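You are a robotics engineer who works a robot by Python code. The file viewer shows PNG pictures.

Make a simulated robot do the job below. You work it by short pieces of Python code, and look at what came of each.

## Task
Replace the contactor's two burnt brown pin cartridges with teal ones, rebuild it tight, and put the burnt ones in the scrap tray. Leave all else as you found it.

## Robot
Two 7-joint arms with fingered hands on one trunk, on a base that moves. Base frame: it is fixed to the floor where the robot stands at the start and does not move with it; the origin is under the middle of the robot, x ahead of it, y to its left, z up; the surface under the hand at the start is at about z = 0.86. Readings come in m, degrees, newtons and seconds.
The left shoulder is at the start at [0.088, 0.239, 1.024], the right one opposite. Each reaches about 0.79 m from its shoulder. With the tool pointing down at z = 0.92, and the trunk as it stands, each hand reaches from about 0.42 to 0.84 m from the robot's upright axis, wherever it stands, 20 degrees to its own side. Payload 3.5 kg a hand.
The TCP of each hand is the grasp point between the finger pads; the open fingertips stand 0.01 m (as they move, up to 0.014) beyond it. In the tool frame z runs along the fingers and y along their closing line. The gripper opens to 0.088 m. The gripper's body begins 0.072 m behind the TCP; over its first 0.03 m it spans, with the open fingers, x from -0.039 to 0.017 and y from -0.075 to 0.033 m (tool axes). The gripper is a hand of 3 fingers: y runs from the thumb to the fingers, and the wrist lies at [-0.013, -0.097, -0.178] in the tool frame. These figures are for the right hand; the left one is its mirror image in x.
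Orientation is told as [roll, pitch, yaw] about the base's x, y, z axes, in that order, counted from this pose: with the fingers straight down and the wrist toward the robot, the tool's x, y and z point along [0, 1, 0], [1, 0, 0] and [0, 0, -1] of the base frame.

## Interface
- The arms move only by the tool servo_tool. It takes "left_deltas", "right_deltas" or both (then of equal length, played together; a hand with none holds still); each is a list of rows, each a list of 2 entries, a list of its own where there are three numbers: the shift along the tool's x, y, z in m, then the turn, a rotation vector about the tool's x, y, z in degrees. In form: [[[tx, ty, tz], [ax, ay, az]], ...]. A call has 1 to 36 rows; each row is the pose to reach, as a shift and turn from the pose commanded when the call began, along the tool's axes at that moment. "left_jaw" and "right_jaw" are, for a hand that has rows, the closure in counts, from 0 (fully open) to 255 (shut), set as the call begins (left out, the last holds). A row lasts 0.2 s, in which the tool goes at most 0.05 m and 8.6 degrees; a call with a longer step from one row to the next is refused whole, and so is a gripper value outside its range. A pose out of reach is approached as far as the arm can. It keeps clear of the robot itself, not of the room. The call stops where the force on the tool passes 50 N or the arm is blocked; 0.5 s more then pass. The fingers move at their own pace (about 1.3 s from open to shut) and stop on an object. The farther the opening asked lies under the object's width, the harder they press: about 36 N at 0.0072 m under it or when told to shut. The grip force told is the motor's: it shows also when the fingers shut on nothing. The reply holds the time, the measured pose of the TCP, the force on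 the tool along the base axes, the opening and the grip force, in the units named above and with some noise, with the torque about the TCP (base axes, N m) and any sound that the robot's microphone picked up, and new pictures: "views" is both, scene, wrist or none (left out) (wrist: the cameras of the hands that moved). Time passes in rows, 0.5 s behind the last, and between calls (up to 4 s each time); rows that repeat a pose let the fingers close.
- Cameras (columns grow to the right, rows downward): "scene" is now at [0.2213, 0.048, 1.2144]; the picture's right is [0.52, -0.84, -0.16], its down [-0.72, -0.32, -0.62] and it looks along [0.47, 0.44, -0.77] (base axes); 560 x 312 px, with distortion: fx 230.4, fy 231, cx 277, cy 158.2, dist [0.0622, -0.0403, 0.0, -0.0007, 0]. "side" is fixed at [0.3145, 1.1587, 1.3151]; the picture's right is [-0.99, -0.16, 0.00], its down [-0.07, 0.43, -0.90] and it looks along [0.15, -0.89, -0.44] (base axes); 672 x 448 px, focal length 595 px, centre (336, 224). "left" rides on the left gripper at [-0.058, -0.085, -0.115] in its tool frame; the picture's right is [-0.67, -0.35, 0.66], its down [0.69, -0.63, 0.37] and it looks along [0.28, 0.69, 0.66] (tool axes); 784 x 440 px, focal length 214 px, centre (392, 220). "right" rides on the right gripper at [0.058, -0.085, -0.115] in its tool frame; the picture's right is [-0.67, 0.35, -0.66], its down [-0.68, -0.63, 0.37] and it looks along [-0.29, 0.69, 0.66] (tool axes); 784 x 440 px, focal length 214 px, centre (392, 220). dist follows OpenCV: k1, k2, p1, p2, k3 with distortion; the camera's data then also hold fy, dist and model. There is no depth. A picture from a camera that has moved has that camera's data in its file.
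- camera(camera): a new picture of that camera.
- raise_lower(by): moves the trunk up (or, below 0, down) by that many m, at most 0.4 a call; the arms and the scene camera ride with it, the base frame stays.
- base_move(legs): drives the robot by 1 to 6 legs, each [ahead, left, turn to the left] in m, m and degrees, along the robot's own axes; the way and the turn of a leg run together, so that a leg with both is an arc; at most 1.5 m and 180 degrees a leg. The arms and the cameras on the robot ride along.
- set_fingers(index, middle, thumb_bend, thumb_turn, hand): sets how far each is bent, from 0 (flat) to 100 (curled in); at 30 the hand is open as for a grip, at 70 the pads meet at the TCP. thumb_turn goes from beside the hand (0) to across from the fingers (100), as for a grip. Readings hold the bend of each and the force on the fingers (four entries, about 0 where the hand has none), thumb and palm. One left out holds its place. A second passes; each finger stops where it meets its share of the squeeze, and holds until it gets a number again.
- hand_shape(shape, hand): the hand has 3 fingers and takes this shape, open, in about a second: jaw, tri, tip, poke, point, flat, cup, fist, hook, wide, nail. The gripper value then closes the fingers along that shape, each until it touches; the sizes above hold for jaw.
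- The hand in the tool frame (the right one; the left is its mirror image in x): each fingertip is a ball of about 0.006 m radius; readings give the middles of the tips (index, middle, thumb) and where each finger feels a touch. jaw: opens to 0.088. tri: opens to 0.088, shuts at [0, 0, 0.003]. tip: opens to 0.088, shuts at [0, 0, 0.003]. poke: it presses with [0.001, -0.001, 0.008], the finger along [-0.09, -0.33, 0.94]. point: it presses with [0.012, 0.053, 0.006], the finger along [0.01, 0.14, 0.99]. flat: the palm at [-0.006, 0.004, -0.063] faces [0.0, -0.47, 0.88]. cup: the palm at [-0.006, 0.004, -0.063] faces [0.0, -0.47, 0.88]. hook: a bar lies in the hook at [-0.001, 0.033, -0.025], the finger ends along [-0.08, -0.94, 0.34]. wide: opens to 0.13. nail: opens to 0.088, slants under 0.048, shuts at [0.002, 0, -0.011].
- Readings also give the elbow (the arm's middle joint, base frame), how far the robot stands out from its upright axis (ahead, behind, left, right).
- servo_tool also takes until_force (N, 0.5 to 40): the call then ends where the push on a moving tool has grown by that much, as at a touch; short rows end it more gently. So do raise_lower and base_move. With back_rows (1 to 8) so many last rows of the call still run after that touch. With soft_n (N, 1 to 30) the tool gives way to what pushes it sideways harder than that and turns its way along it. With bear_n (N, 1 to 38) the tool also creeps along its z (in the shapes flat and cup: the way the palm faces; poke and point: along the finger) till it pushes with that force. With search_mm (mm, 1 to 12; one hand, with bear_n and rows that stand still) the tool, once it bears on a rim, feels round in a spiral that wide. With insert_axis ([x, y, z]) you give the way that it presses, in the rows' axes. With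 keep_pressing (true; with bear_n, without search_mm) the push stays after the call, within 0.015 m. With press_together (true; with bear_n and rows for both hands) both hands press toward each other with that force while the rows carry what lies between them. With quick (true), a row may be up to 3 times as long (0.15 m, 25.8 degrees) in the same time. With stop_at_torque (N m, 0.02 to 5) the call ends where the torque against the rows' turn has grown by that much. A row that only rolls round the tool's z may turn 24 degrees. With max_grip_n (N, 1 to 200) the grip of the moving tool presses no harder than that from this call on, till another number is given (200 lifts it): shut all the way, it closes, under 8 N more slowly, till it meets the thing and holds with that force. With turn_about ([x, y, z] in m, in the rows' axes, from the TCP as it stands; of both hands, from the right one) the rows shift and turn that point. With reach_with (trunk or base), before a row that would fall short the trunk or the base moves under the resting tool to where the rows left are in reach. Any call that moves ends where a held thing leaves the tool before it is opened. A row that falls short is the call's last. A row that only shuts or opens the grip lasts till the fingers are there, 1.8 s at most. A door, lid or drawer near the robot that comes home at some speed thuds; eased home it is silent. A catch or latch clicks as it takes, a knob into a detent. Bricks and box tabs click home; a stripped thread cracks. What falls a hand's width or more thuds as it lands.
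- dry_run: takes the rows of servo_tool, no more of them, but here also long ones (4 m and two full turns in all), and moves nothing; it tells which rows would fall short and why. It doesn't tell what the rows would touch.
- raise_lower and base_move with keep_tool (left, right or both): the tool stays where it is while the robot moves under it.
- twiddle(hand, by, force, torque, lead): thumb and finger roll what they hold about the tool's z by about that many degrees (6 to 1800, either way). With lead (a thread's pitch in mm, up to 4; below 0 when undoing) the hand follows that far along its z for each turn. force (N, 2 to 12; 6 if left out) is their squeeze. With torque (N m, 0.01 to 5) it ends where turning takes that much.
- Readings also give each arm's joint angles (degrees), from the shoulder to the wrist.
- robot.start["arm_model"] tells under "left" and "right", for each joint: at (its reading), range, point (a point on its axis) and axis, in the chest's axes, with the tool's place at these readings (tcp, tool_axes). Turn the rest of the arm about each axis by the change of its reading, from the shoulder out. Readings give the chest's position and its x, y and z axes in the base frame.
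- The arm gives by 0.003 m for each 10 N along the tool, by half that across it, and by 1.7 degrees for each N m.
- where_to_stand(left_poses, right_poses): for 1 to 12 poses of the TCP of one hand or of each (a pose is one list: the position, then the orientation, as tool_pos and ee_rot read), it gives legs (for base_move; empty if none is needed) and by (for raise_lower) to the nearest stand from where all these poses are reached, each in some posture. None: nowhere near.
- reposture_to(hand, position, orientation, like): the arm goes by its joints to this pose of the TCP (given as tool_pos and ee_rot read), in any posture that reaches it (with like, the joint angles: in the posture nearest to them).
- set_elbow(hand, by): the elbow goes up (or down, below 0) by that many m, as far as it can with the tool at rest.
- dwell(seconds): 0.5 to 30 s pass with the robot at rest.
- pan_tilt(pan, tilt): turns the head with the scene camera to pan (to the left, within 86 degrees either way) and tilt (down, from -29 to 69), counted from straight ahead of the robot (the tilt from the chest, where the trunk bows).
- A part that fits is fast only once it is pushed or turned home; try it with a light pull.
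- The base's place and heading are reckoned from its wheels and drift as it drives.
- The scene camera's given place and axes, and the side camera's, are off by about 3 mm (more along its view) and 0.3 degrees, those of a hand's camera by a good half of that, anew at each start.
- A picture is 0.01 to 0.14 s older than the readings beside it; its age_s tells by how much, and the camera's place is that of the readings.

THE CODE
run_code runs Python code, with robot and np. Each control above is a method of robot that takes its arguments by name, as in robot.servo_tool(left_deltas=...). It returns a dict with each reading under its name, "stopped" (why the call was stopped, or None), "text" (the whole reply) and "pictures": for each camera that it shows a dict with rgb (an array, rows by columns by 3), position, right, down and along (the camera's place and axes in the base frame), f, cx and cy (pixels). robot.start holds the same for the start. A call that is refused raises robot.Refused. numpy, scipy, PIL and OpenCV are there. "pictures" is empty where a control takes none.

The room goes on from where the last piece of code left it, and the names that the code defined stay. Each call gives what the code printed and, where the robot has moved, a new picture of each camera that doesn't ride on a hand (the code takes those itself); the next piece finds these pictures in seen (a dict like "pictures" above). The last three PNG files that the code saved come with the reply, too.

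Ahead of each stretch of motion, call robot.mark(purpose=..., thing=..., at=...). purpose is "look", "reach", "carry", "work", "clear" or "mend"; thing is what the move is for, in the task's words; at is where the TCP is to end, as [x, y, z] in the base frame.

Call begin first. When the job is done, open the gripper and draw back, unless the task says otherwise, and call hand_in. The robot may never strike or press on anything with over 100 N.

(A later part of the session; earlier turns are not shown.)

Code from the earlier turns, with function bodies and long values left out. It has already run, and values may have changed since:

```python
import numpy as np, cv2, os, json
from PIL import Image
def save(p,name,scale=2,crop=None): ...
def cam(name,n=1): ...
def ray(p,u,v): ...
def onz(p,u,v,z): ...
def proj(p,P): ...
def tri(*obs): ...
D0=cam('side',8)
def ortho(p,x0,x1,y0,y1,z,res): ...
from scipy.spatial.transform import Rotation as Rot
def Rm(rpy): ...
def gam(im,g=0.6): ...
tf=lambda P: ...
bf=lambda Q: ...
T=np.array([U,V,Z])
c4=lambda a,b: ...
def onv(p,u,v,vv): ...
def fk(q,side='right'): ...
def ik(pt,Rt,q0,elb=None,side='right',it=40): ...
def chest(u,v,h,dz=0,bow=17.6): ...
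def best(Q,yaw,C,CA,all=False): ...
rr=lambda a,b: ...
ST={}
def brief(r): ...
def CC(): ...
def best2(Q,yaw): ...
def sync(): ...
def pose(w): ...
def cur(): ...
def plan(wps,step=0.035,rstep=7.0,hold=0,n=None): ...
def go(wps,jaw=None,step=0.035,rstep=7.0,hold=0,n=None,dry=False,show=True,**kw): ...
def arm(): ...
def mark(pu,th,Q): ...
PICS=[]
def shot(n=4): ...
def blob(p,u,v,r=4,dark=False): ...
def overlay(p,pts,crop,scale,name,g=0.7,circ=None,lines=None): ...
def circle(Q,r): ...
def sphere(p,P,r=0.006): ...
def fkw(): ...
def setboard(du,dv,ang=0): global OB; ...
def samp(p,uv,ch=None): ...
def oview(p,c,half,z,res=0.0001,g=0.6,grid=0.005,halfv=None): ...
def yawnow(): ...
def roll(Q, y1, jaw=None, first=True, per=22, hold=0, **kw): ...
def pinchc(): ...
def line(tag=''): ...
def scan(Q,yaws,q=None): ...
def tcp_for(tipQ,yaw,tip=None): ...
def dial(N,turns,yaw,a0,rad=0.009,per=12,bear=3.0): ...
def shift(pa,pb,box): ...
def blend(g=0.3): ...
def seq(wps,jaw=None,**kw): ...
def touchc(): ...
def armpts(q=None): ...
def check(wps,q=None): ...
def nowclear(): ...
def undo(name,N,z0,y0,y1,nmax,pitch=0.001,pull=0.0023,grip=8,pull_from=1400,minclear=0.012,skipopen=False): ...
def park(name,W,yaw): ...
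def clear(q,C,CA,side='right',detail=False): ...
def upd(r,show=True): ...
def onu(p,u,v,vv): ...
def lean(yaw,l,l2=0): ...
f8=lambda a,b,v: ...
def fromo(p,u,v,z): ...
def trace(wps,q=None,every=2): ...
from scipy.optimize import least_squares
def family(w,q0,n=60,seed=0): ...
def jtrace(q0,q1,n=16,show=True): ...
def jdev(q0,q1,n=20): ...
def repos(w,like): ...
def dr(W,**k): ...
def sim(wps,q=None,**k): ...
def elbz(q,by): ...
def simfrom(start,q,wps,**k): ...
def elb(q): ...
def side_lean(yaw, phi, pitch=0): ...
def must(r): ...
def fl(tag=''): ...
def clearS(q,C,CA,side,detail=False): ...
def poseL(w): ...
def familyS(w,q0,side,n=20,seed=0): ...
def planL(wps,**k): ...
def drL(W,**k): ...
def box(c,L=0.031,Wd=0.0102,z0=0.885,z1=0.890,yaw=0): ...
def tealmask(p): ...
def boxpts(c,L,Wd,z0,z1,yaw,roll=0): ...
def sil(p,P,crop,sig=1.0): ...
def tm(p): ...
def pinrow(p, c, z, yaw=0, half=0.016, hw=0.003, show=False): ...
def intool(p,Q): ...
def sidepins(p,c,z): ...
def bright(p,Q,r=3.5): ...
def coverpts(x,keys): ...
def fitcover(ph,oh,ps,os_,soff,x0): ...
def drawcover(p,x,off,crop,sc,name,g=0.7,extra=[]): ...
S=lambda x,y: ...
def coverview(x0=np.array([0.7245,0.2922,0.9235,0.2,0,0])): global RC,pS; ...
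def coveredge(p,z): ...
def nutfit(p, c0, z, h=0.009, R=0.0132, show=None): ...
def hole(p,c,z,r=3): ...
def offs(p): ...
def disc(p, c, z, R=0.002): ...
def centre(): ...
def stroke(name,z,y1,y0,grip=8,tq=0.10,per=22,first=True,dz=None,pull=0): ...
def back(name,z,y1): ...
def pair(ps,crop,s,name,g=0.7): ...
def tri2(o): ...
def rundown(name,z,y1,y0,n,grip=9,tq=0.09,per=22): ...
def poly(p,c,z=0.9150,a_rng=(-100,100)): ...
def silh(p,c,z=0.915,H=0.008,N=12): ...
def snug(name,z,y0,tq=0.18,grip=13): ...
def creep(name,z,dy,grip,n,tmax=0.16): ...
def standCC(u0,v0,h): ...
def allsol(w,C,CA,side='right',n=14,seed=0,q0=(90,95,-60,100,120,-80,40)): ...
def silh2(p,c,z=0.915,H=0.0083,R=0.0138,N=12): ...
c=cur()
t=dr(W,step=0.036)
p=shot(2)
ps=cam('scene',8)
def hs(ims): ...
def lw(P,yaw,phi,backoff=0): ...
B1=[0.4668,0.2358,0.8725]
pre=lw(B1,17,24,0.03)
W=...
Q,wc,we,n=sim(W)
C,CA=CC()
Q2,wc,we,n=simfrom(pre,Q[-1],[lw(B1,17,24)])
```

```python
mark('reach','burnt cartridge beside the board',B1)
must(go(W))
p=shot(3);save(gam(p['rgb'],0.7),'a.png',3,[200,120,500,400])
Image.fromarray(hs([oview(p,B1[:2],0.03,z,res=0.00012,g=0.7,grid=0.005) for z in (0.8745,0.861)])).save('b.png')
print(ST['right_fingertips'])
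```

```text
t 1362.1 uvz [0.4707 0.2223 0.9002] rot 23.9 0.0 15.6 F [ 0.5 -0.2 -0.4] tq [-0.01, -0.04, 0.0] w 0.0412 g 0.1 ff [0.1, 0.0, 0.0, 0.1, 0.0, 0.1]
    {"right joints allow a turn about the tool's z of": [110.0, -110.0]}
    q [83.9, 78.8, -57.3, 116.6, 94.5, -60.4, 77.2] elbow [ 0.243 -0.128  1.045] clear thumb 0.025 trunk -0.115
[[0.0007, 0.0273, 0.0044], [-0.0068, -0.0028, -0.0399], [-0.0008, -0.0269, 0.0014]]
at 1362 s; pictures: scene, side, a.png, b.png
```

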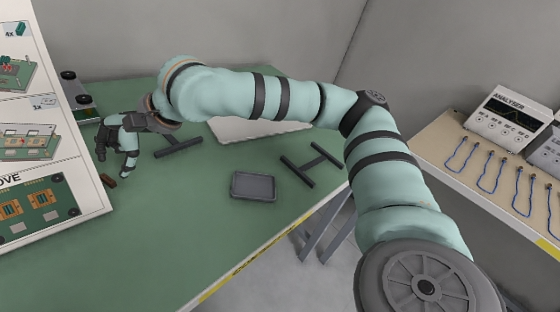

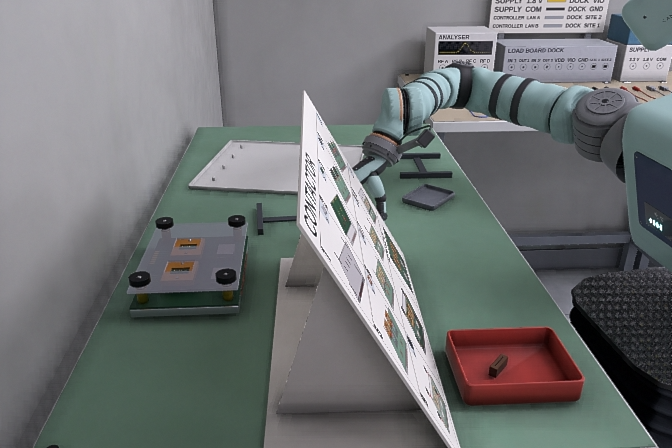

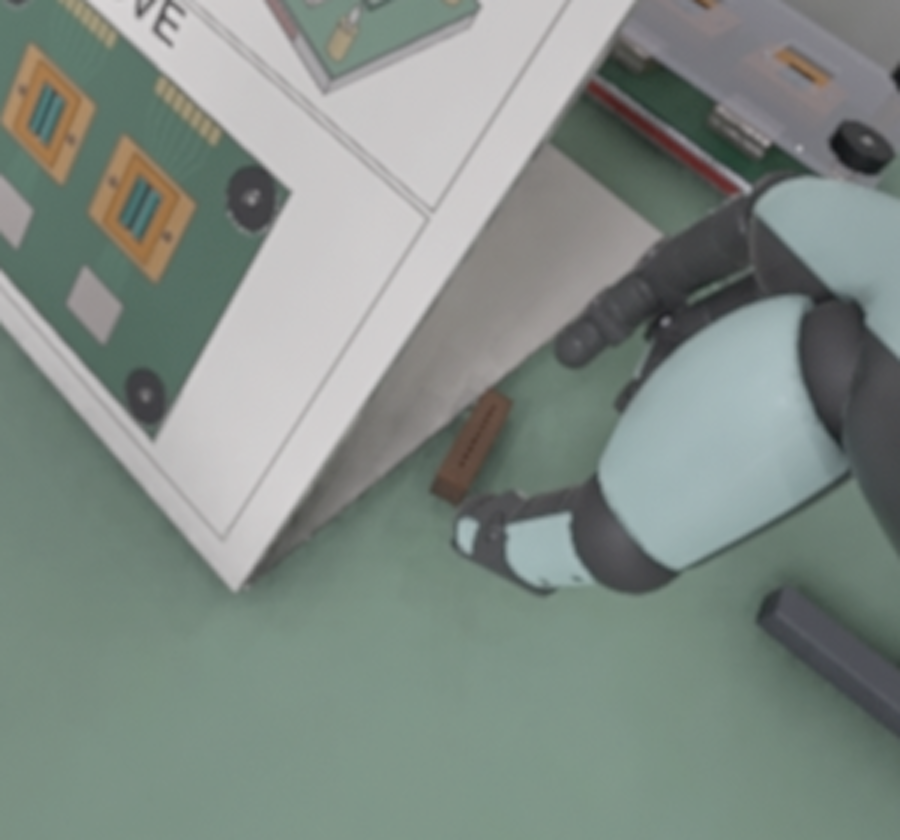

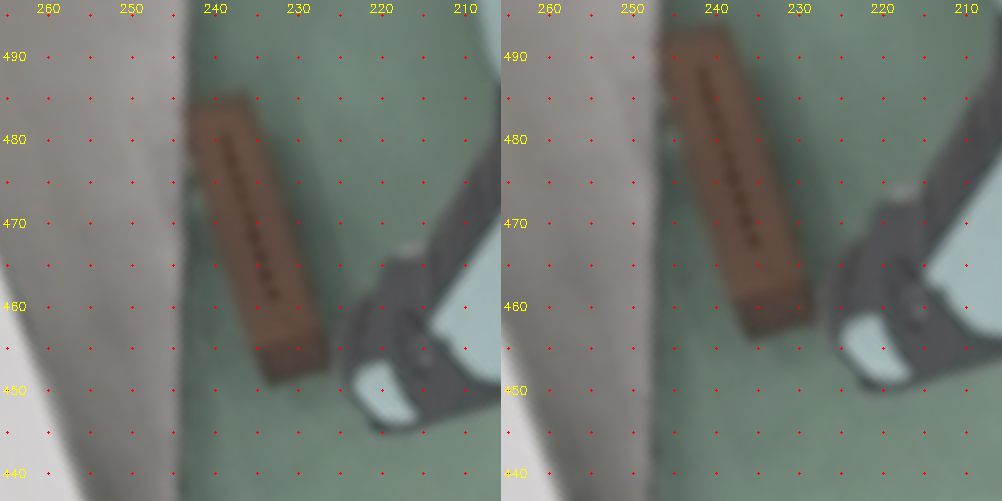

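```python
sync();B1=[0.4703,0.2343,0.8718]
r=go([lw(B1,17.6,24,0.012),lw(B1,17.6,24)],step=0.006,until_force=2.0)
tc=tf(ST['right_tool_pos']);assert tc[2]<0.8755,tc
must(seq([None],jaw=255,max_grip_n=9));line()
if ST['right_grip_force']<7: must(seq([None],jaw=255,max_grip_n=9));line()
print(ST.get('right_touch'),ST['right_finger forces'])
p=shot(2);save(gam(p['rgb'],0.7),'a.png',6,[330,200,460,320])
```

```text
STOPPED: stopped in row 7 (right hand): the force on the tool changed by as much as was asked; the commanded pose now lies on the row's line, as far along as the tool got
t 1364.3 uvz [0.4695 0.2338 0.8724] rot 24.3 0.3 16.2 F [ 0.7 -0.1  0.9] tq [0.03, -0.02, -0.02] w 0.0416 g 0.1 ff [0.3, 0.0, 0.0, 0.1, 0.0, 0.0]
    {"right joints allow a turn about the tool's z of": [110.0, -110.0], 'stopped in row 7 (right hand)': "the force on the tool changed by as much as was asked; the commanded pose now lies on the row's line, as far along as the tool got"}
    q [81.4, 75.7, -58.4, 116.3, 89.1, -58.5, 78.8] elbow [ 0.251 -0.12   1.031] clear thumb 0.019 trunk -0.115
 t 1365.8 [0.4694 0.2338 0.8721] [24.3, 0.3] 16.2 F [ 0.6 -0.1  0.3] tz 0.0 w 0.026 g 8.7 pc [0.4679 0.2343 0.8696]
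[[0.0002, 0.0142, 0.0033], None, [-0.0002, -0.0164, 0.002]] [8.0, 0.0, 0.0, 0.1, 8.1, 0.0]
at 1366 s; pictures: scene, side, a.png
```

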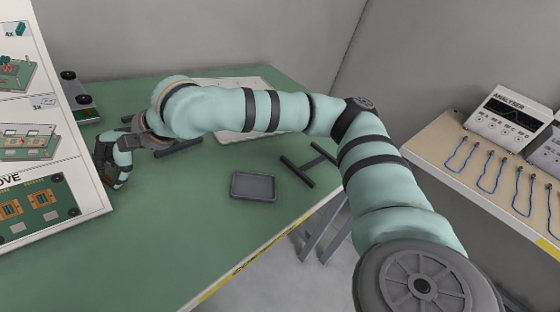

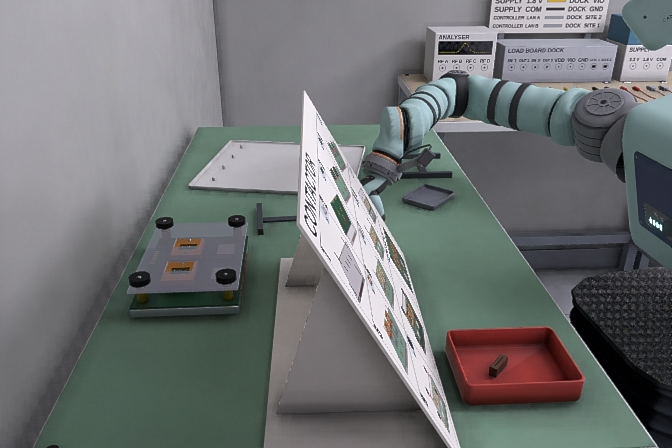

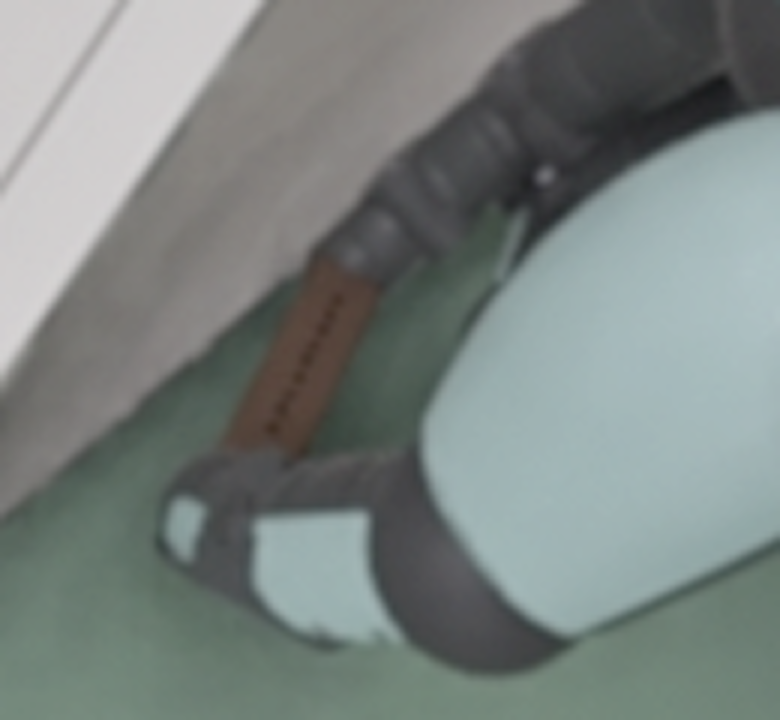

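```python
W=[lw([0.470,0.222,0.897],17.6,24),lw([0.462,0.19,0.92],19,22),lw([0.415,0.165,0.935],27,16),lw([0.36,0.27,0.945],38,8),lw([0.325,0.44,0.935],48,2),[0.306,0.53,0.906,52]]
Q,wc,we,n=sim(W,step=0.032);print(Q[:,3].max(),Q[-1].round(),wc,we,n);t=dr(W,step=0.032);print(t);assert 'every row' in t[1] and wc>0.015
mark('carry','second burnt cartridge to the scrap tray',[0.305,0.53,0.876])
must(go(W,step=0.032))
print(ST.get('right_touch'))
p=shot(2);save(gam(p['rgb'],0.7),'a.png',3,[200,150,500,440])
```

```text
132.5147396141343 [114.  22. -71. 104.  90. -87.  90.] 0.0227399988860416 9.113190817219679e-08 21
(21, 'every row is in reach')
t 1370.5 uvz [0.3079 0.533  0.905 ] rot -0.2 -0.1 52.0 F [-0.6 -0.4 -0.4] tq [0.02, 0.02, -0.02] w 0.0259 g 8.2 ff [8.5, 0.0, 0.1, 0.1, 8.6, 0.0]
    {"right joints allow a turn about the tool's z of": [50.0, -120.0]}
    q [114.6, 21.9, -71.3, 103.6, 90.0, -86.8, 89.7] elbow [0.333 0.17  1.081] clear knuck 0.096 trunk -0.115
[[-0.0002, 0.0139, 0.0031], None, [-0.0012, -0.0159, 0.002]]
at 1370 s; pictures: scene, side, a.png
```

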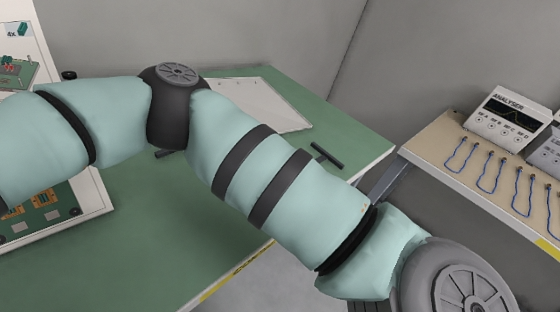

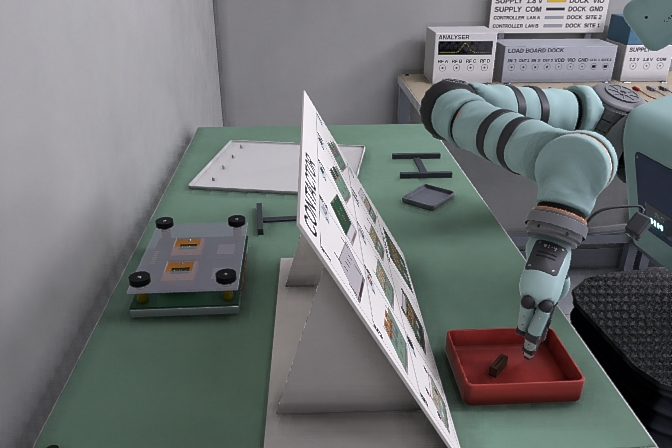

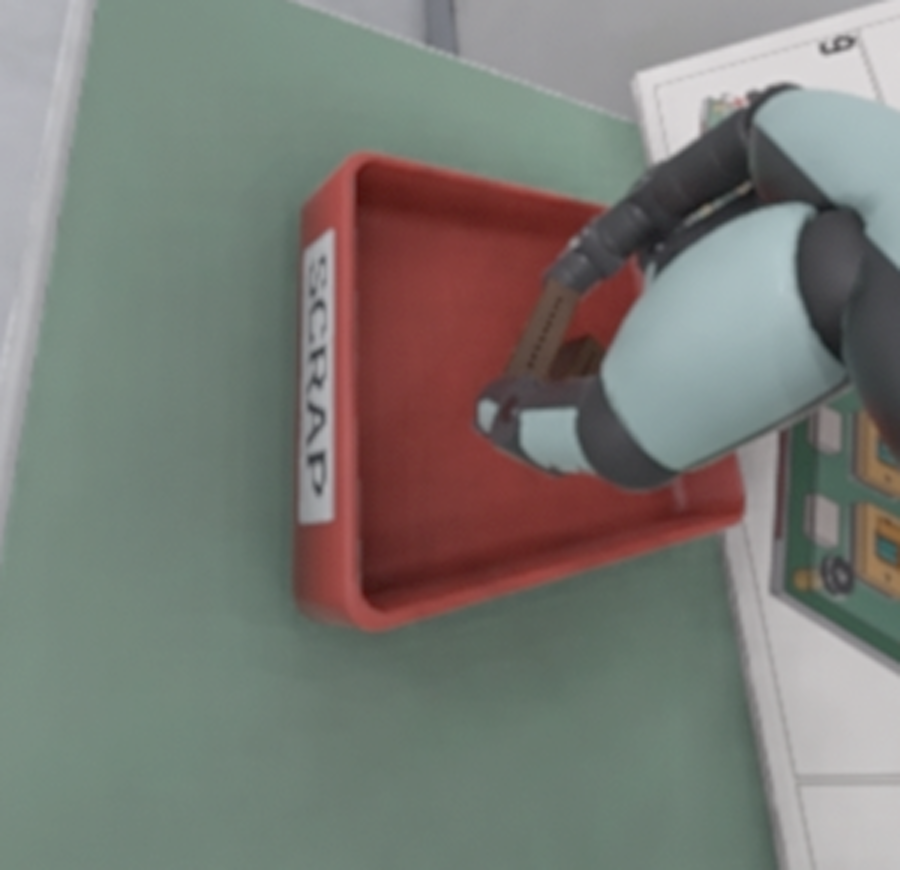

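```python
r=go([[0.311,0.531,0.890,52],[0.3115,0.531,0.8745,52]],step=0.008,until_force=2.0)
mark('clear','second burnt cartridge in the scrap tray',[0.313,0.533,0.92])
must(seq([None],jaw=138));line()
p=shot(2);save(gam(p['rgb'],0.7),'a.png',3,[200,150,500,440])
pS=cam('side',4)
Image.fromarray(np.vstack([np.hstack([D0['rgb'],pS['rgb']])])).save('b.png')
```

```text
STOPPED: stopped in row 6 (right hand): the force on the tool changed by as much as was asked; the commanded pose now lies on the row's line, as far along as the tool got
t 1372.7 uvz [0.3126 0.5342 0.8763] rot -0.1 -0.2 52.0 F [ 0.4 -0.4  1.8] tq [0.01, 0.02, -0.01] w 0.0258 g 8.8 ff [8.4, 0.1, 0.0, 0.0, 8.5, 0.0]
    {"right joints allow a turn about the tool's z of": [50.0, -120.0], 'stopped in row 6 (right hand)': "the force on the tool changed by as much as was asked; the commanded pose now lies on the row's line, as far along as the tool got"}
    q [111.1, 21.0, -73.4, 103.4, 85.1, -84.9, 89.3] elbow [0.337 0.17  1.055] clear knuck 0.079 trunk -0.115
 t 1373.9 [0.3132 0.5341 0.876 ] [-0.1, -0.2] 52.0 F [ 0.1 -0.   0.7] tz -0.02 w 0.0399 g 0.1 pc [0.3126 0.5336 0.8731]
at 1374 s; pictures: scene, side, a.png, b.png
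```

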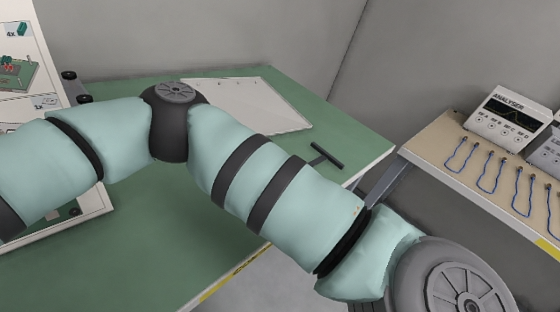

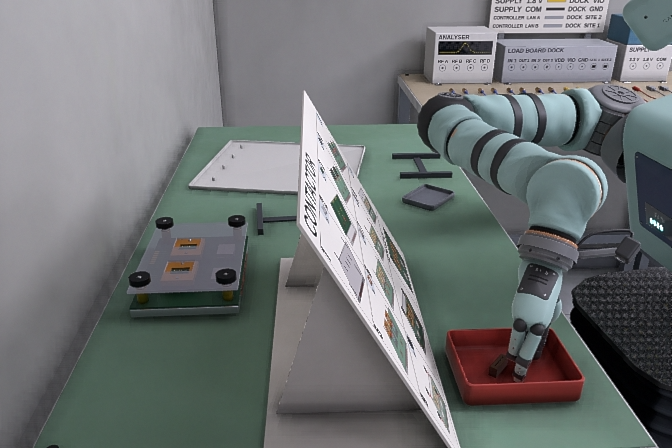

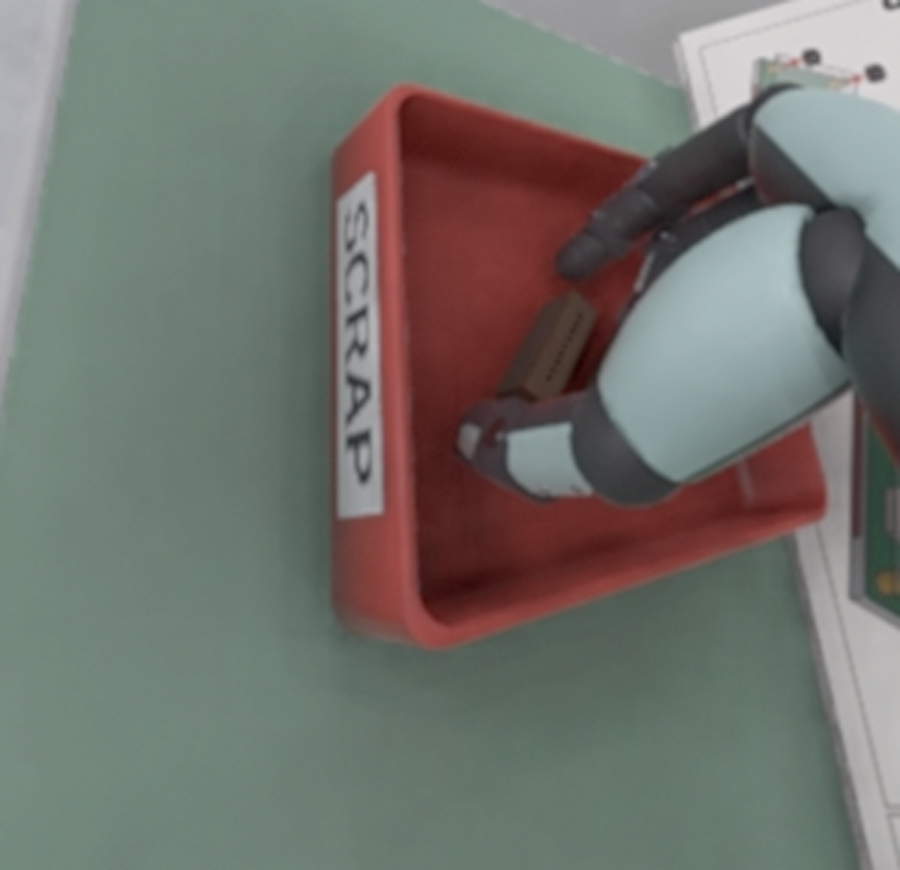

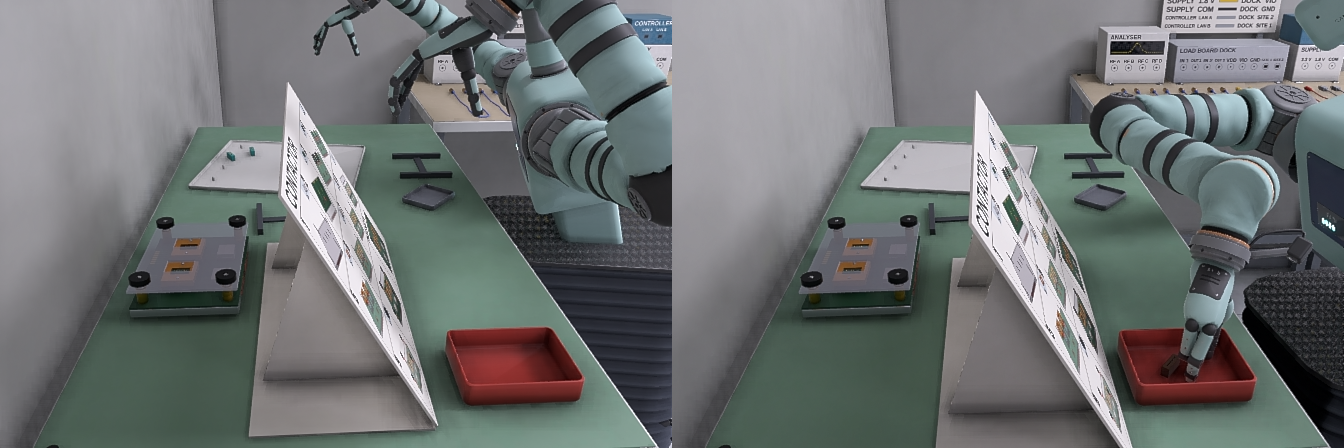

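```python
for i in range(len(PICS)-7,len(PICS)): print(i,tf(PICS[i]['position']).round(3))
def cropper(p,pts,s=12,r=14):
    ims=[]
    for x,y in pts:
        im=gam(p['rgb'],0.8);im=np.pad(im,((r,r),(r,r),(0,0)))[y:y+2*r,x:x+2*r]
        im=cv2.resize(im,None,fx=s,fy=s,interpolation=cv2.INTER_CUBIC);cv2.drawMarker(im,(r*s,r*s),(255,0,0),0,12);ims.append(im)
    return np.hstack(ims)
Image.fromarray(np.vstack([cropper(D0,[(289,83),(279,193),(268,243),(265,379)]),cropper(pS,[(305,91),(298,222),(280,258),(278,412)])])).save('a.png')
```

```text
176 [ 0.638 -0.008  0.99 ]
177 [0.251 0.505 1.027]
178 [0.245 0.504 0.99 ]
179 [0.388 0.205 1.029]
180 [0.389 0.216 1.002]
181 [0.209 0.503 1.021]
182 [0.215 0.503 0.99 ]
at 1374 s; pictures: a.png
```

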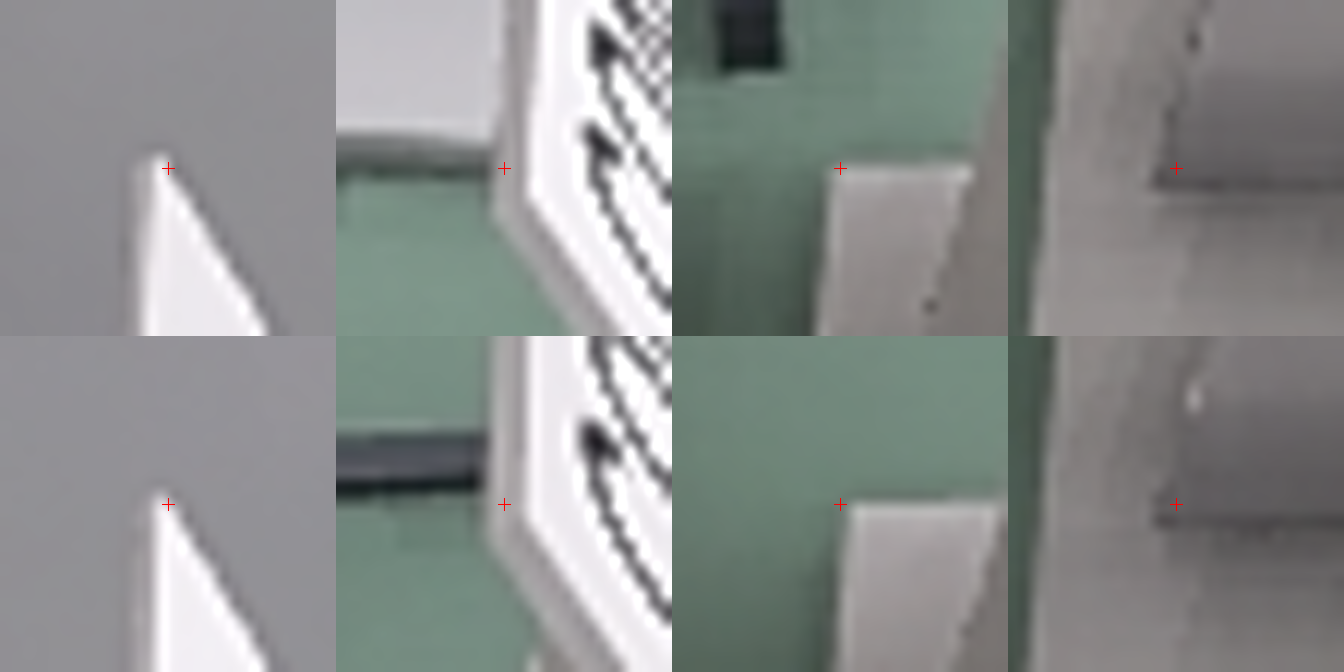

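```python
q0=offs(D0)
PX0={'topR':((288.2,81.8),1.125),'topL':((280.8,195.5),1.125),'footR':((267.2,242.5),0.864),'gussetL':((263.2,380.6),0.864)}
PX1={'topR':(304.3,90.0),'topL':(299.6,223.3),'footR':(280.6,257.6),'gussetL':(276.3,413.6)}
def boardpos(PX):
    for k,((x,y),z) in PX0.items():
        if k in PX:
            a=tf(onz(q0,x,y,z));b=tf(onz(q0,*PX[k],z));print(k,a.round(4),b.round(4),'off',(b-a)[:2].round(4))
boardpos(PX1)
BR=tf(onz(PICS[179],200+238/3,120+590/3,0.864));BL=tf(onz(PICS[182],200+677/3,150+40/3,0.864));print('bottom corners',BR,BL)
# panel front: u at height z
W=[[0.316,0.53,0.915,52],[0.345,0.485,0.93,46,0,-10],[0.385,0.448,0.912,40,0,-22],[0.408,0.446,0.897,40,0,-25],[0.445,0.446,0.897,40,0,-25]]
Q,wc,we,n=sim(W);print(Q[::2].round(),Q[-1].round(),wc,we,n);print(dr(W))
print((T@pose(W[-1])[1]).round(3))
C,CA=CC();Q,wc,we,n=sim(W[:-1]+[[0.423,0.446,0.897,40,0,-25]]);print({k:round(float(v),3) for k,v in clear(Q[-1],C,CA,detail=True).items()})
```

```text
topR [0.5804 0.1928 1.125 ] [0.5577 0.2452 1.125 ] off [-0.0227  0.0524]
topL [0.581 0.613 1.125] [0.5659 0.666  1.125 ] off [-0.0151  0.053 ]
footR [0.6239 0.1933 0.864 ] [0.6008 0.2455 0.864 ] off [-0.0231  0.0522]
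gussetL [0.6134 0.5304 0.864 ] [0.597  0.5829 0.864 ] off [-0.0163  0.0526]
bottom corners [0.4094 0.2486 0.864 ] [0.4168 0.6666 0.864 ]
[[113.  22. -72. 103.  89. -86.  88.]
 [116.  27. -71. 107.  90. -89.  91.]
 [116.  33. -76. 116.  79. -95. 103.]
 [111.  35. -81. 118.  64. -96. 105.]
 [110.  37. -81. 111.  61. -87.  96.]] [110.  37. -81. 111.  61. -87.  96.] -0.009920973819184699 3.5761172624599866e-08 9
(9, 'every row is in reach')
[[-0.583  0.694  0.423]
 [ 0.766  0.643  0.   ]
 [-0.272  0.324 -0.906]]
{'upper': 0.107, 'fore': 0.123, 'fore2': 0.112, 'disc': 0.142, 'wrist': 0.103, 'cam': 0.119, 'palm': 0.043, 'knuck': -0.006, 'thumb': 0.018}
at 1374 s; pictures: scene, side
```

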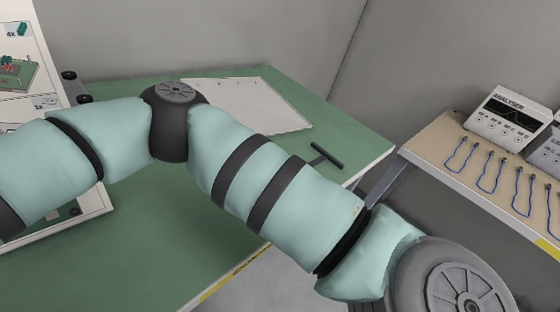

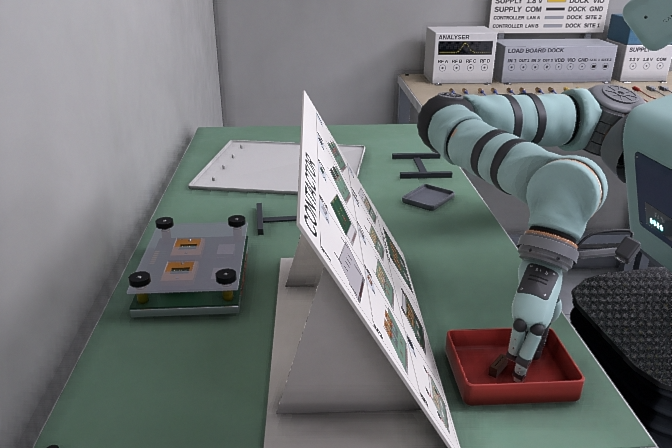

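```python
mark('mend','instruction board',[0.4265,0.423,0.897])
W=[[0.314,0.533,0.915,52],[0.34,0.48,0.932,46,0,-10],[0.378,0.428,0.912,40,0,-22],[0.398,0.423,0.897,40,0,-25]]
t=dr(W);assert 'every row' in t[1]
must(go(W))
blend(0.7)
r=go([[0.4265,0.423,0.897,40,0,-25]],step=0.005,until_force=14)
pS=cam('side',4)
Image.fromarray(np.vstack([cropper(D0,[(289,83),(279,193),(268,243),(265,379)]),cropper(pS,[(286,91),(279,222),(264,258),(259,412)])])).save('a.png')
```

```text
t 1375.7 uvz [0.3994 0.4216 0.8944] rot -16.6 -18.8 42.8 F [0.3 0.7 0.3] tq [-0.02, 0.0, -0.02] w 0.0399 g 0.0 ff [0.1, 0.1, 0.0, 0.1, 0.0, 0.0]
    {"right joints allow a turn about the tool's z of": [40.0, -310.0]}
    q [110.3, 39.4, -81.4, 123.2, 64.2, -97.2, 106.2] elbow [0.342 0.076 1.074] clear knuck 0.016 trunk -0.115
t 1377.6 uvz [0.4243 0.4224 0.899 ] rot -16.8 -18.8 43.0 F [-3.  -0.4  1.6] tq [0.01, -0.07, -0.02] w 0.0408 g 0.0 ff [2.6, 0.0, 0.0, 0.0, 0.0, 0.0]
    {"right joints allow a turn about the tool's z of": [50.0, -300.0]}
    q [109.5, 40.3, -80.6, 118.8, 62.5, -91.9, 100.2] elbow [0.341 0.069 1.073] clear knuck -0.003 trunk -0.115
at 1378 s; pictures: scene, side, a.png
```

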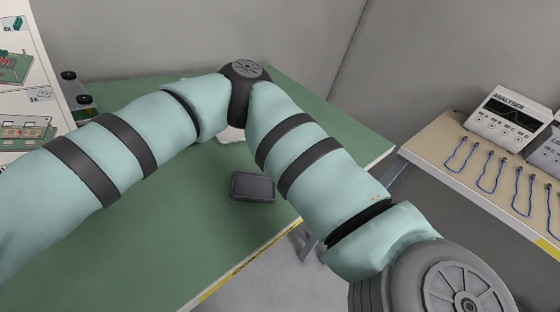

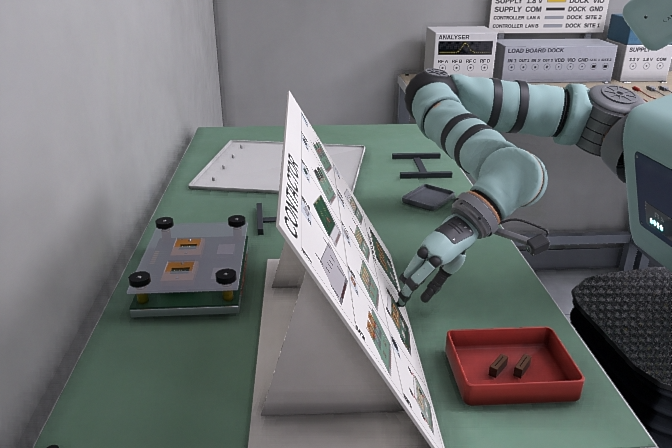

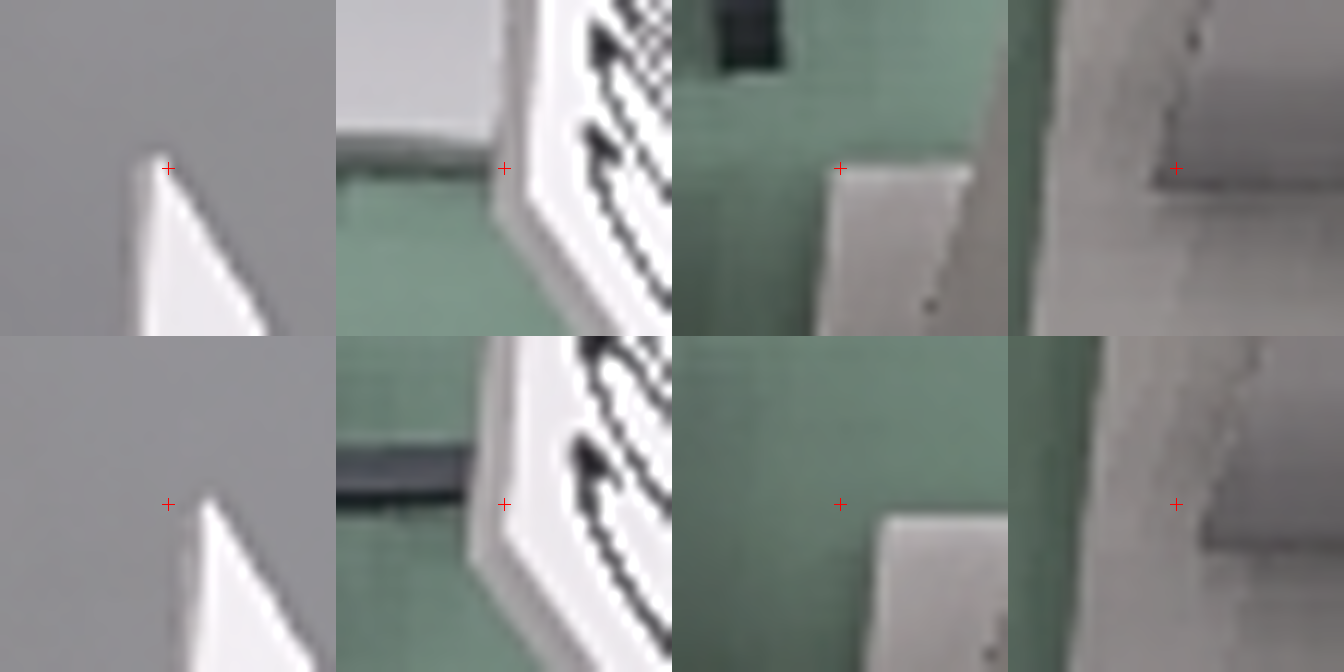

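```python
boardpos({'topR':(289.2,90.3),'topL':(279.0,224.3),'footR':(267.4,258.9),'gussetL':(261.0,415.8)})
setboard(-0.002,0.053,-0.3)
def wfor(P,R):
    s=least_squares(lambda x:Rot.from_matrix((T@pose([*P,*x])[1]).T@R).as_rotvec(),[10,50,10]);assert s.cost<1e-9;return [*P,*s.x]
sl=np.array([0.495,0,0.869]);ny=np.array([0.869,0,-0.495])
def edgeR(al):
    z=np.cos(np.radians(al))*np.array([0,1,0])-np.sin(np.radians(al))*sl;return np.c_[np.cross(ny,z),ny,z]
C,CA=CC()
for al in (20,35,50):
    R=edgeR(al);G=np.array([0.5105,0.264,1.005]);w=wfor(G,R)
    W=[[0.402,0.415,0.91,40,0,-23],lw([0.385,0.29,0.965],32,14),wfor([0.445,0.18,1.0],(Rot.from_matrix(T@pose(lw([0,0,0],22,30))[1])).as_matrix()),wfor(G+[-0.006,-0.062,0.012],R),wfor(G-0.025*R[:,2],R),w]
    Q,wc,we,n=sim(W);print(al,np.round(w,3),Q[::4].round(),Q[-1].round(),we,n,dr(W))
    print([(min(d,key=d.get),round(float(min(d.values())),3)) for d in (clear(q,C,CA,detail=True) for q in Q)])
    Q2,wc,we,n=simfrom(w,Q[-1],[wfor(G+[0.003,-0.053,0],R),wfor(G+[0.003,-0.10,0.02],R)]);print(Q2[-1].round(),we)
```

```text
topR [0.5804 0.1928 1.125 ] [0.5784 0.2458 1.125 ] off [-0.0021  0.0529]
topL [0.581 0.613 1.125] [0.581  0.6668 1.125 ] off [0.     0.0538]
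footR [0.6239 0.1933 0.864 ] [0.6211 0.2485 0.864 ] off [-0.0028  0.0552]
gussetL [0.6134 0.5304 0.864 ] [0.6129 0.5852 0.864 ] off [-0.0005  0.0548]
20 [ 0.51   0.264  1.005 -0.    69.998 29.667] [[110.  41. -80. 120.  65. -93. 101.]
 [112.  53. -73. 128.  83. -88.  99.]
 [104.  76. -63. 125. 107. -72.  80.]
 [ 93.  92. -57. 114. 124. -60.  60.]
 [ 90.  93. -59. 109. 135. -52.  72.]
 [ 90.  89. -61. 104. 140. -48.  84.]
 [ 95.  80. -66. 101. 130. -44.  94.]] [ 96.  78. -67. 102. 126. -42.  97.] 6.500629624808452e-07 26 (26, 'every row is in reach')
[('knuck', 0.022), ('knuck', 0.036), ('knuck', 0.047), ('knuck', 0.056), ('knuck', 0.062), ('knuck', 0.066), ('knuck', 0.067), ('knuck', 0.065), ('knuck', 0.06), ('knuck', 0.051), ('knuck', 0.045), ('knuck', 0.055), ('knuck', 0.062), ('knuck', 0.065), ('knuck', 0.067), ('knuck', 0.067), ('knuck', 0.066), ('knuck', 0.064), ('knuck', 0.06), ('knuck', 0.056), ('knuck', 0.052), ('knuck', 0.048), ('knuck', 0.04), ('knuck', 0.024), ('knuck', 0.018), ('knuck', 0.015)]
[ 88.  89. -59.  96. 147. -54.  80.] 8.918119007593572e-08
35 [ 0.51   0.264  1.005  0.    54.997 29.667] [[110.  41. -80. 120.  65. -93. 101.]
 [112.  53. -73. 128.  84. -88.  99.]
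 [103.  77. -63. 125. 108. -71.  78.]
 [ 93.  92. -57. 114. 125. -60.  61.]
 [ 95.  88. -61. 103. 136. -64.  79.]
 [100.  79. -64.  93. 139. -68.  90.]] [102.  73. -67.  94. 131. -63.  96.] 1.4432169261226242e-07 24 (24, 'every row is in reach')
[('knuck', 0.022), ('knuck', 0.036), ('knuck', 0.047), ('knuck', 0.056), ('knuck', 0.063), ('knuck', 0.066), ('knuck', 0.067), ('knuck', 0.065), ('knuck', 0.059), ('knuck', 0.049), ('knuck', 0.046), ('knuck', 0.058), ('knuck', 0.063), ('knuck', 0.065), ('knuck', 0.065), ('knuck', 0.064), ('knuck', 0.061), ('knuck', 0.057), ('knuck', 0.052), ('knuck', 0.046), ('knuck', 0.037), ('knuck', 0.022), ('knuck', 0.017), ('knuck', 0.015)]
[ 97.  84. -63.  89. 145. -72.  84.] 7.487252220337262e-08
50 [ 0.51   0.264  1.005 -0.    39.997 29.667] [[110.  41. -80. 120.  65. -93. 101.]
 [112.  53. -73. 128.  84. -88.  99.]
 [103.  77. -63. 125. 108. -71.  78.]
 [ 94.  92. -57. 114. 124. -60.  61.]
 [103.  82. -65.  96. 137. -79.  85.]
 [109.  68. -68.  82. 139. -85.  92.]] [108.  67. -69.  86. 135. -81.  95.] 1.4629233121756008e-07 23 (23, 'every row is in reach')
[('knuck', 0.022), ('knuck', 0.036), ('knuck', 0.047), ('knuck', 0.056), ('knuck', 0.063), ('knuck', 0.066), ('knuck', 0.067), ('knuck', 0.065), ('knuck', 0.059), ('knuck', 0.049), ('knuck', 0.046), ('knuck', 0.057), ('knuck', 0.063), ('knuck', 0.064), ('knuck', 0.063), ('knuck', 0.059), ('knuck', 0.055), ('knuck', 0.05), ('knuck', 0.044), ('knuck', 0.031), ('knuck', 0.019), ('knuck', 0.015), ('palm', 0.009)]
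[105.  77. -66.  83. 145. -89.  85.] 7.675761272283595e-08
at 1378 s; pictures: scene, side
```

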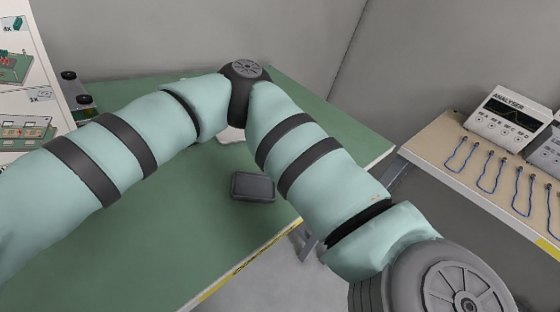

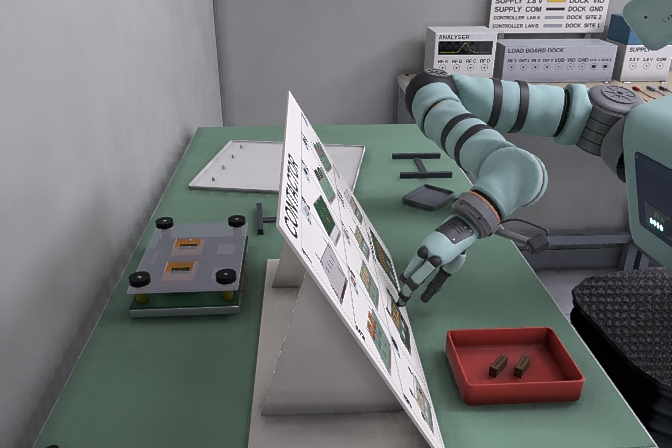

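```python
R=edgeR(35);G=np.array([0.5125,0.265,1.004])
W=[[0.402,0.415,0.91,40,0,-23],lw([0.385,0.29,0.965],32,14),lw([0.445,0.18,1.0],22,30),wfor(G+[-0.004,-0.062,0.018],R),wfor(G-0.03*R[:,2],R)]
t=dr(W);assert 'every row' in t[1]
mark('mend','instruction board',G)
must(go(W))
p=shot(2)
overlay(p,[bf(G),bf([0.5103,0.248,1.005]),bf([0.4299,0.248,0.864]),bf([0.5784,0.248,1.125])],[150,0,600,440],2,'a.png',g=0.8,lines=[bf(np.array([[0.4299,0.248,0.864],[0.5784,0.248,1.125]]))])
```

```text
t 1382.8 uvz [0.5206 0.2382 1.0198] rot 54.9 29.7 -0.3 F [ 0.1  0.9 -0.4] tq [0.0, 0.02, 0.01] w 0.0409 g 0.1 ff [0.0, 0.1, 0.0, 0.0, 0.0, 0.1]
    {"right joints allow a turn about the tool's z of": [60.0, -120.0]}
    q [100.3, 75.2, -63.9, 91.8, 134.7, -67.0, 93.4] elbow [ 0.261 -0.098  1.092] clear knuck 0.017 trunk -0.115
at 1383 s; pictures: scene, side, a.png
```

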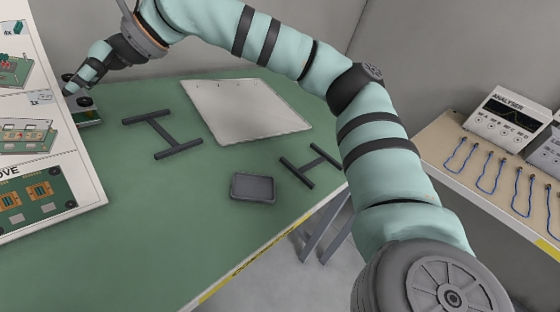

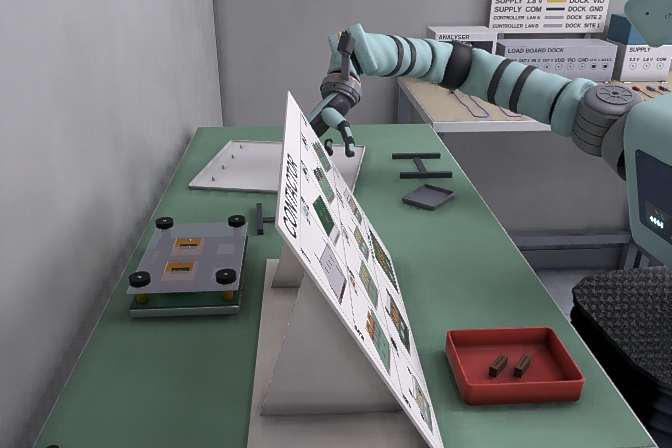

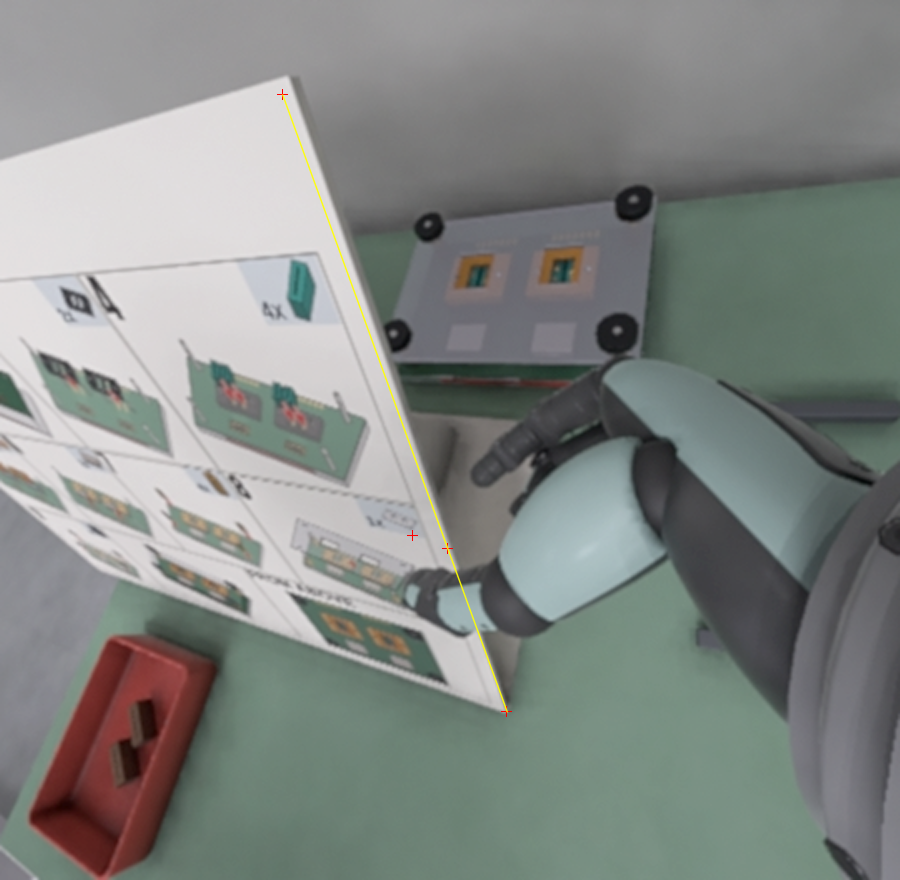

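```python
blend(0.6)
must(go([wfor(G,R)],step=0.012))
must(seq([None],jaw=255,max_grip_n=9));line()
if ST['right_grip_force']<7: must(seq([None],jaw=255,max_grip_n=9));line()
print(ST.get('right_touch'),ST['right_finger forces'])
assert ST['right_finger forces'][0]>2 and ST['right_finger forces'][4]>2
r=go([wfor(G+[0.0012,-0.0545,0],R)],step=0.008,until_force=12)
print(ST.get('right_touch'))
pS=cam('side',4)
Image.fromarray(np.vstack([cropper(D0,[(289,83),(279,193),(268,243),(265,379)]),cropper(pS,[(289,83),(279,193),(268,243),(265,379)])])).save('a.png')
```

```text
t 1383.9 uvz [0.5111 0.2662 1.0046] rot 54.8 29.5 -0.3 F [ 0.5 -0.   0.3] tq [0.03, 0.02, -0.03] w 0.0409 g 0.1 ff [0.0, 0.0, 0.0, 0.0, 0.0, 0.1]
    {"right joints allow a turn about the tool's z of": [60.0, -130.0]}
    q [100.2, 73.3, -65.1, 95.5, 129.4, -62.8, 97.5] elbow [ 0.27  -0.092  1.088] clear knuck 0.009 trunk -0.115
 t 1386.2 [0.511  0.2658 1.0047] [55.0, 29.5] -0.3 F [-0.7 -0.1  0. ] tz 0.01 w 0.0001 g 7.0 pc [0.5106 0.2687 1.0028]
[[0.0015, 0.0018, 0.004], None, [-0.0006, -0.0018, 0.0032]] [0.7, 0.0, 0.1, 0.0, 1.1, 0.0]
Traceback (most recent call last):
  File "code266", line 6, in <module>
    assert ST['right_finger forces'][0]>2 and ST['right_finger forces'][4]>2
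           ^^^^^^^^^^^^^^^^^^^^^^^^^^^^^^^^^^^^^^^^^^^^^^^^^^^^^^^^^^^^^^^^^
AssertionError
at 1386 s; pictures: scene, side
```

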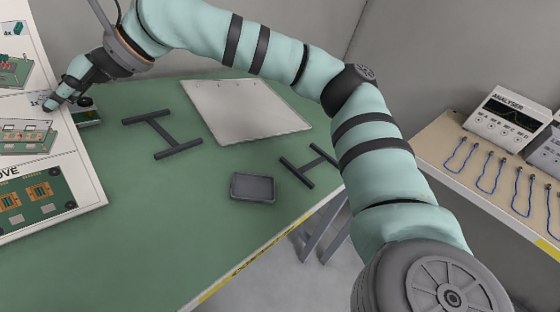

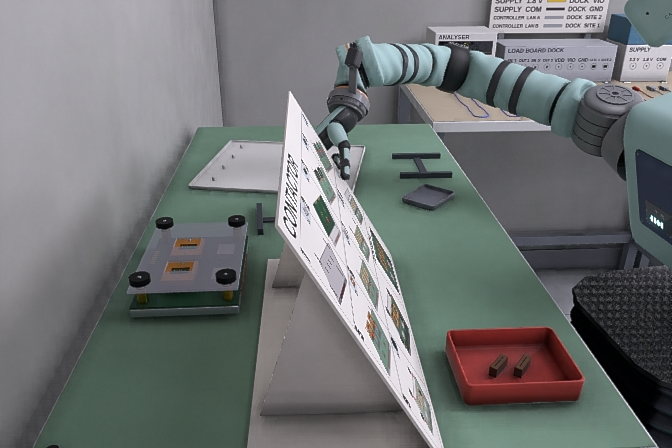

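```python
must(seq([None],jaw=255,max_grip_n=14));line()
print(ST.get('right_touch'),ST['right_finger forces'],ST['right_fingertips'])
```

```text
t 1387.1 [0.5113 0.2662 1.0041] [54.8, 29.4] -0.4 F [ 0.1 -0.8 -0.8] tz -0.05 w 0.0002 g 13.9 pc [0.5113 0.2686 1.003 ]
[[0.0012, 0.0022, 0.0033], None, [0.0006, -0.0009, 0.0026]] [12.1, 0.0, 0.0, 0.1, 11.5, 0.1] [[0.0013, 0.0054, 0.0029], [-0.007, -0.0032, -0.0458], [-0.0001, -0.0043, 0.0021]]
at 1387 s; pictures: scene, side
```

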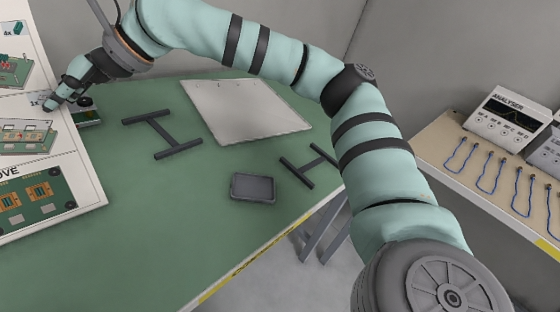

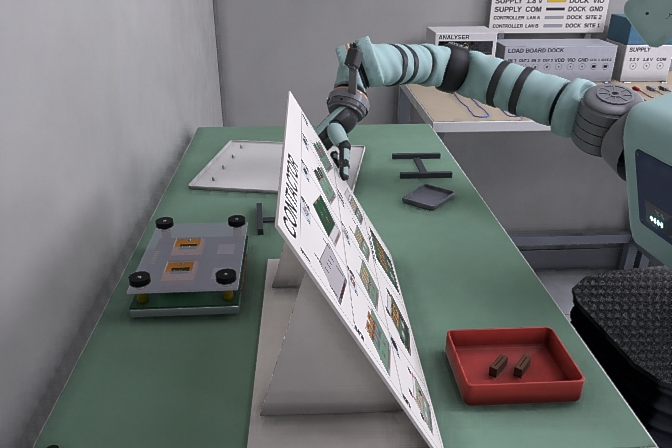

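```python
r=go([wfor(G+[0.0015,-0.0545,0],R)],step=0.008,until_force=12)
print(ST.get('right_touch'))
pS=cam('side',4)
Image.fromarray(np.vstack([cropper(D0,[(289,83),(279,193),(268,243),(265,379)]),cropper(pS,[(289,83),(279,193),(268,243),(265,379)])])).save('a.png')
```

```text
t 1389.9 uvz [0.513  0.2099 1.0053] rot 54.8 29.4 -0.4 F [ 0.7  0.9 -0.1] tq [-0.04, 0.0, -0.03] w 0.0001 g 13.9 ff [12.2, 0.0, 0.0, 0.1, 11.2, 0.1]
    {"right joints allow a turn about the tool's z of": [60.0, -120.0]}
    q [96.0, 79.2, -62.1, 94.0, 136.1, -66.1, 89.7] elbow [ 0.246 -0.116  1.085] clear knuck 0.039 trunk -0.115
[[0.0014, 0.0024, 0.0031], None, [0.0006, -0.0008, 0.002]]
at 1390 s; pictures: scene, side, a.png
```

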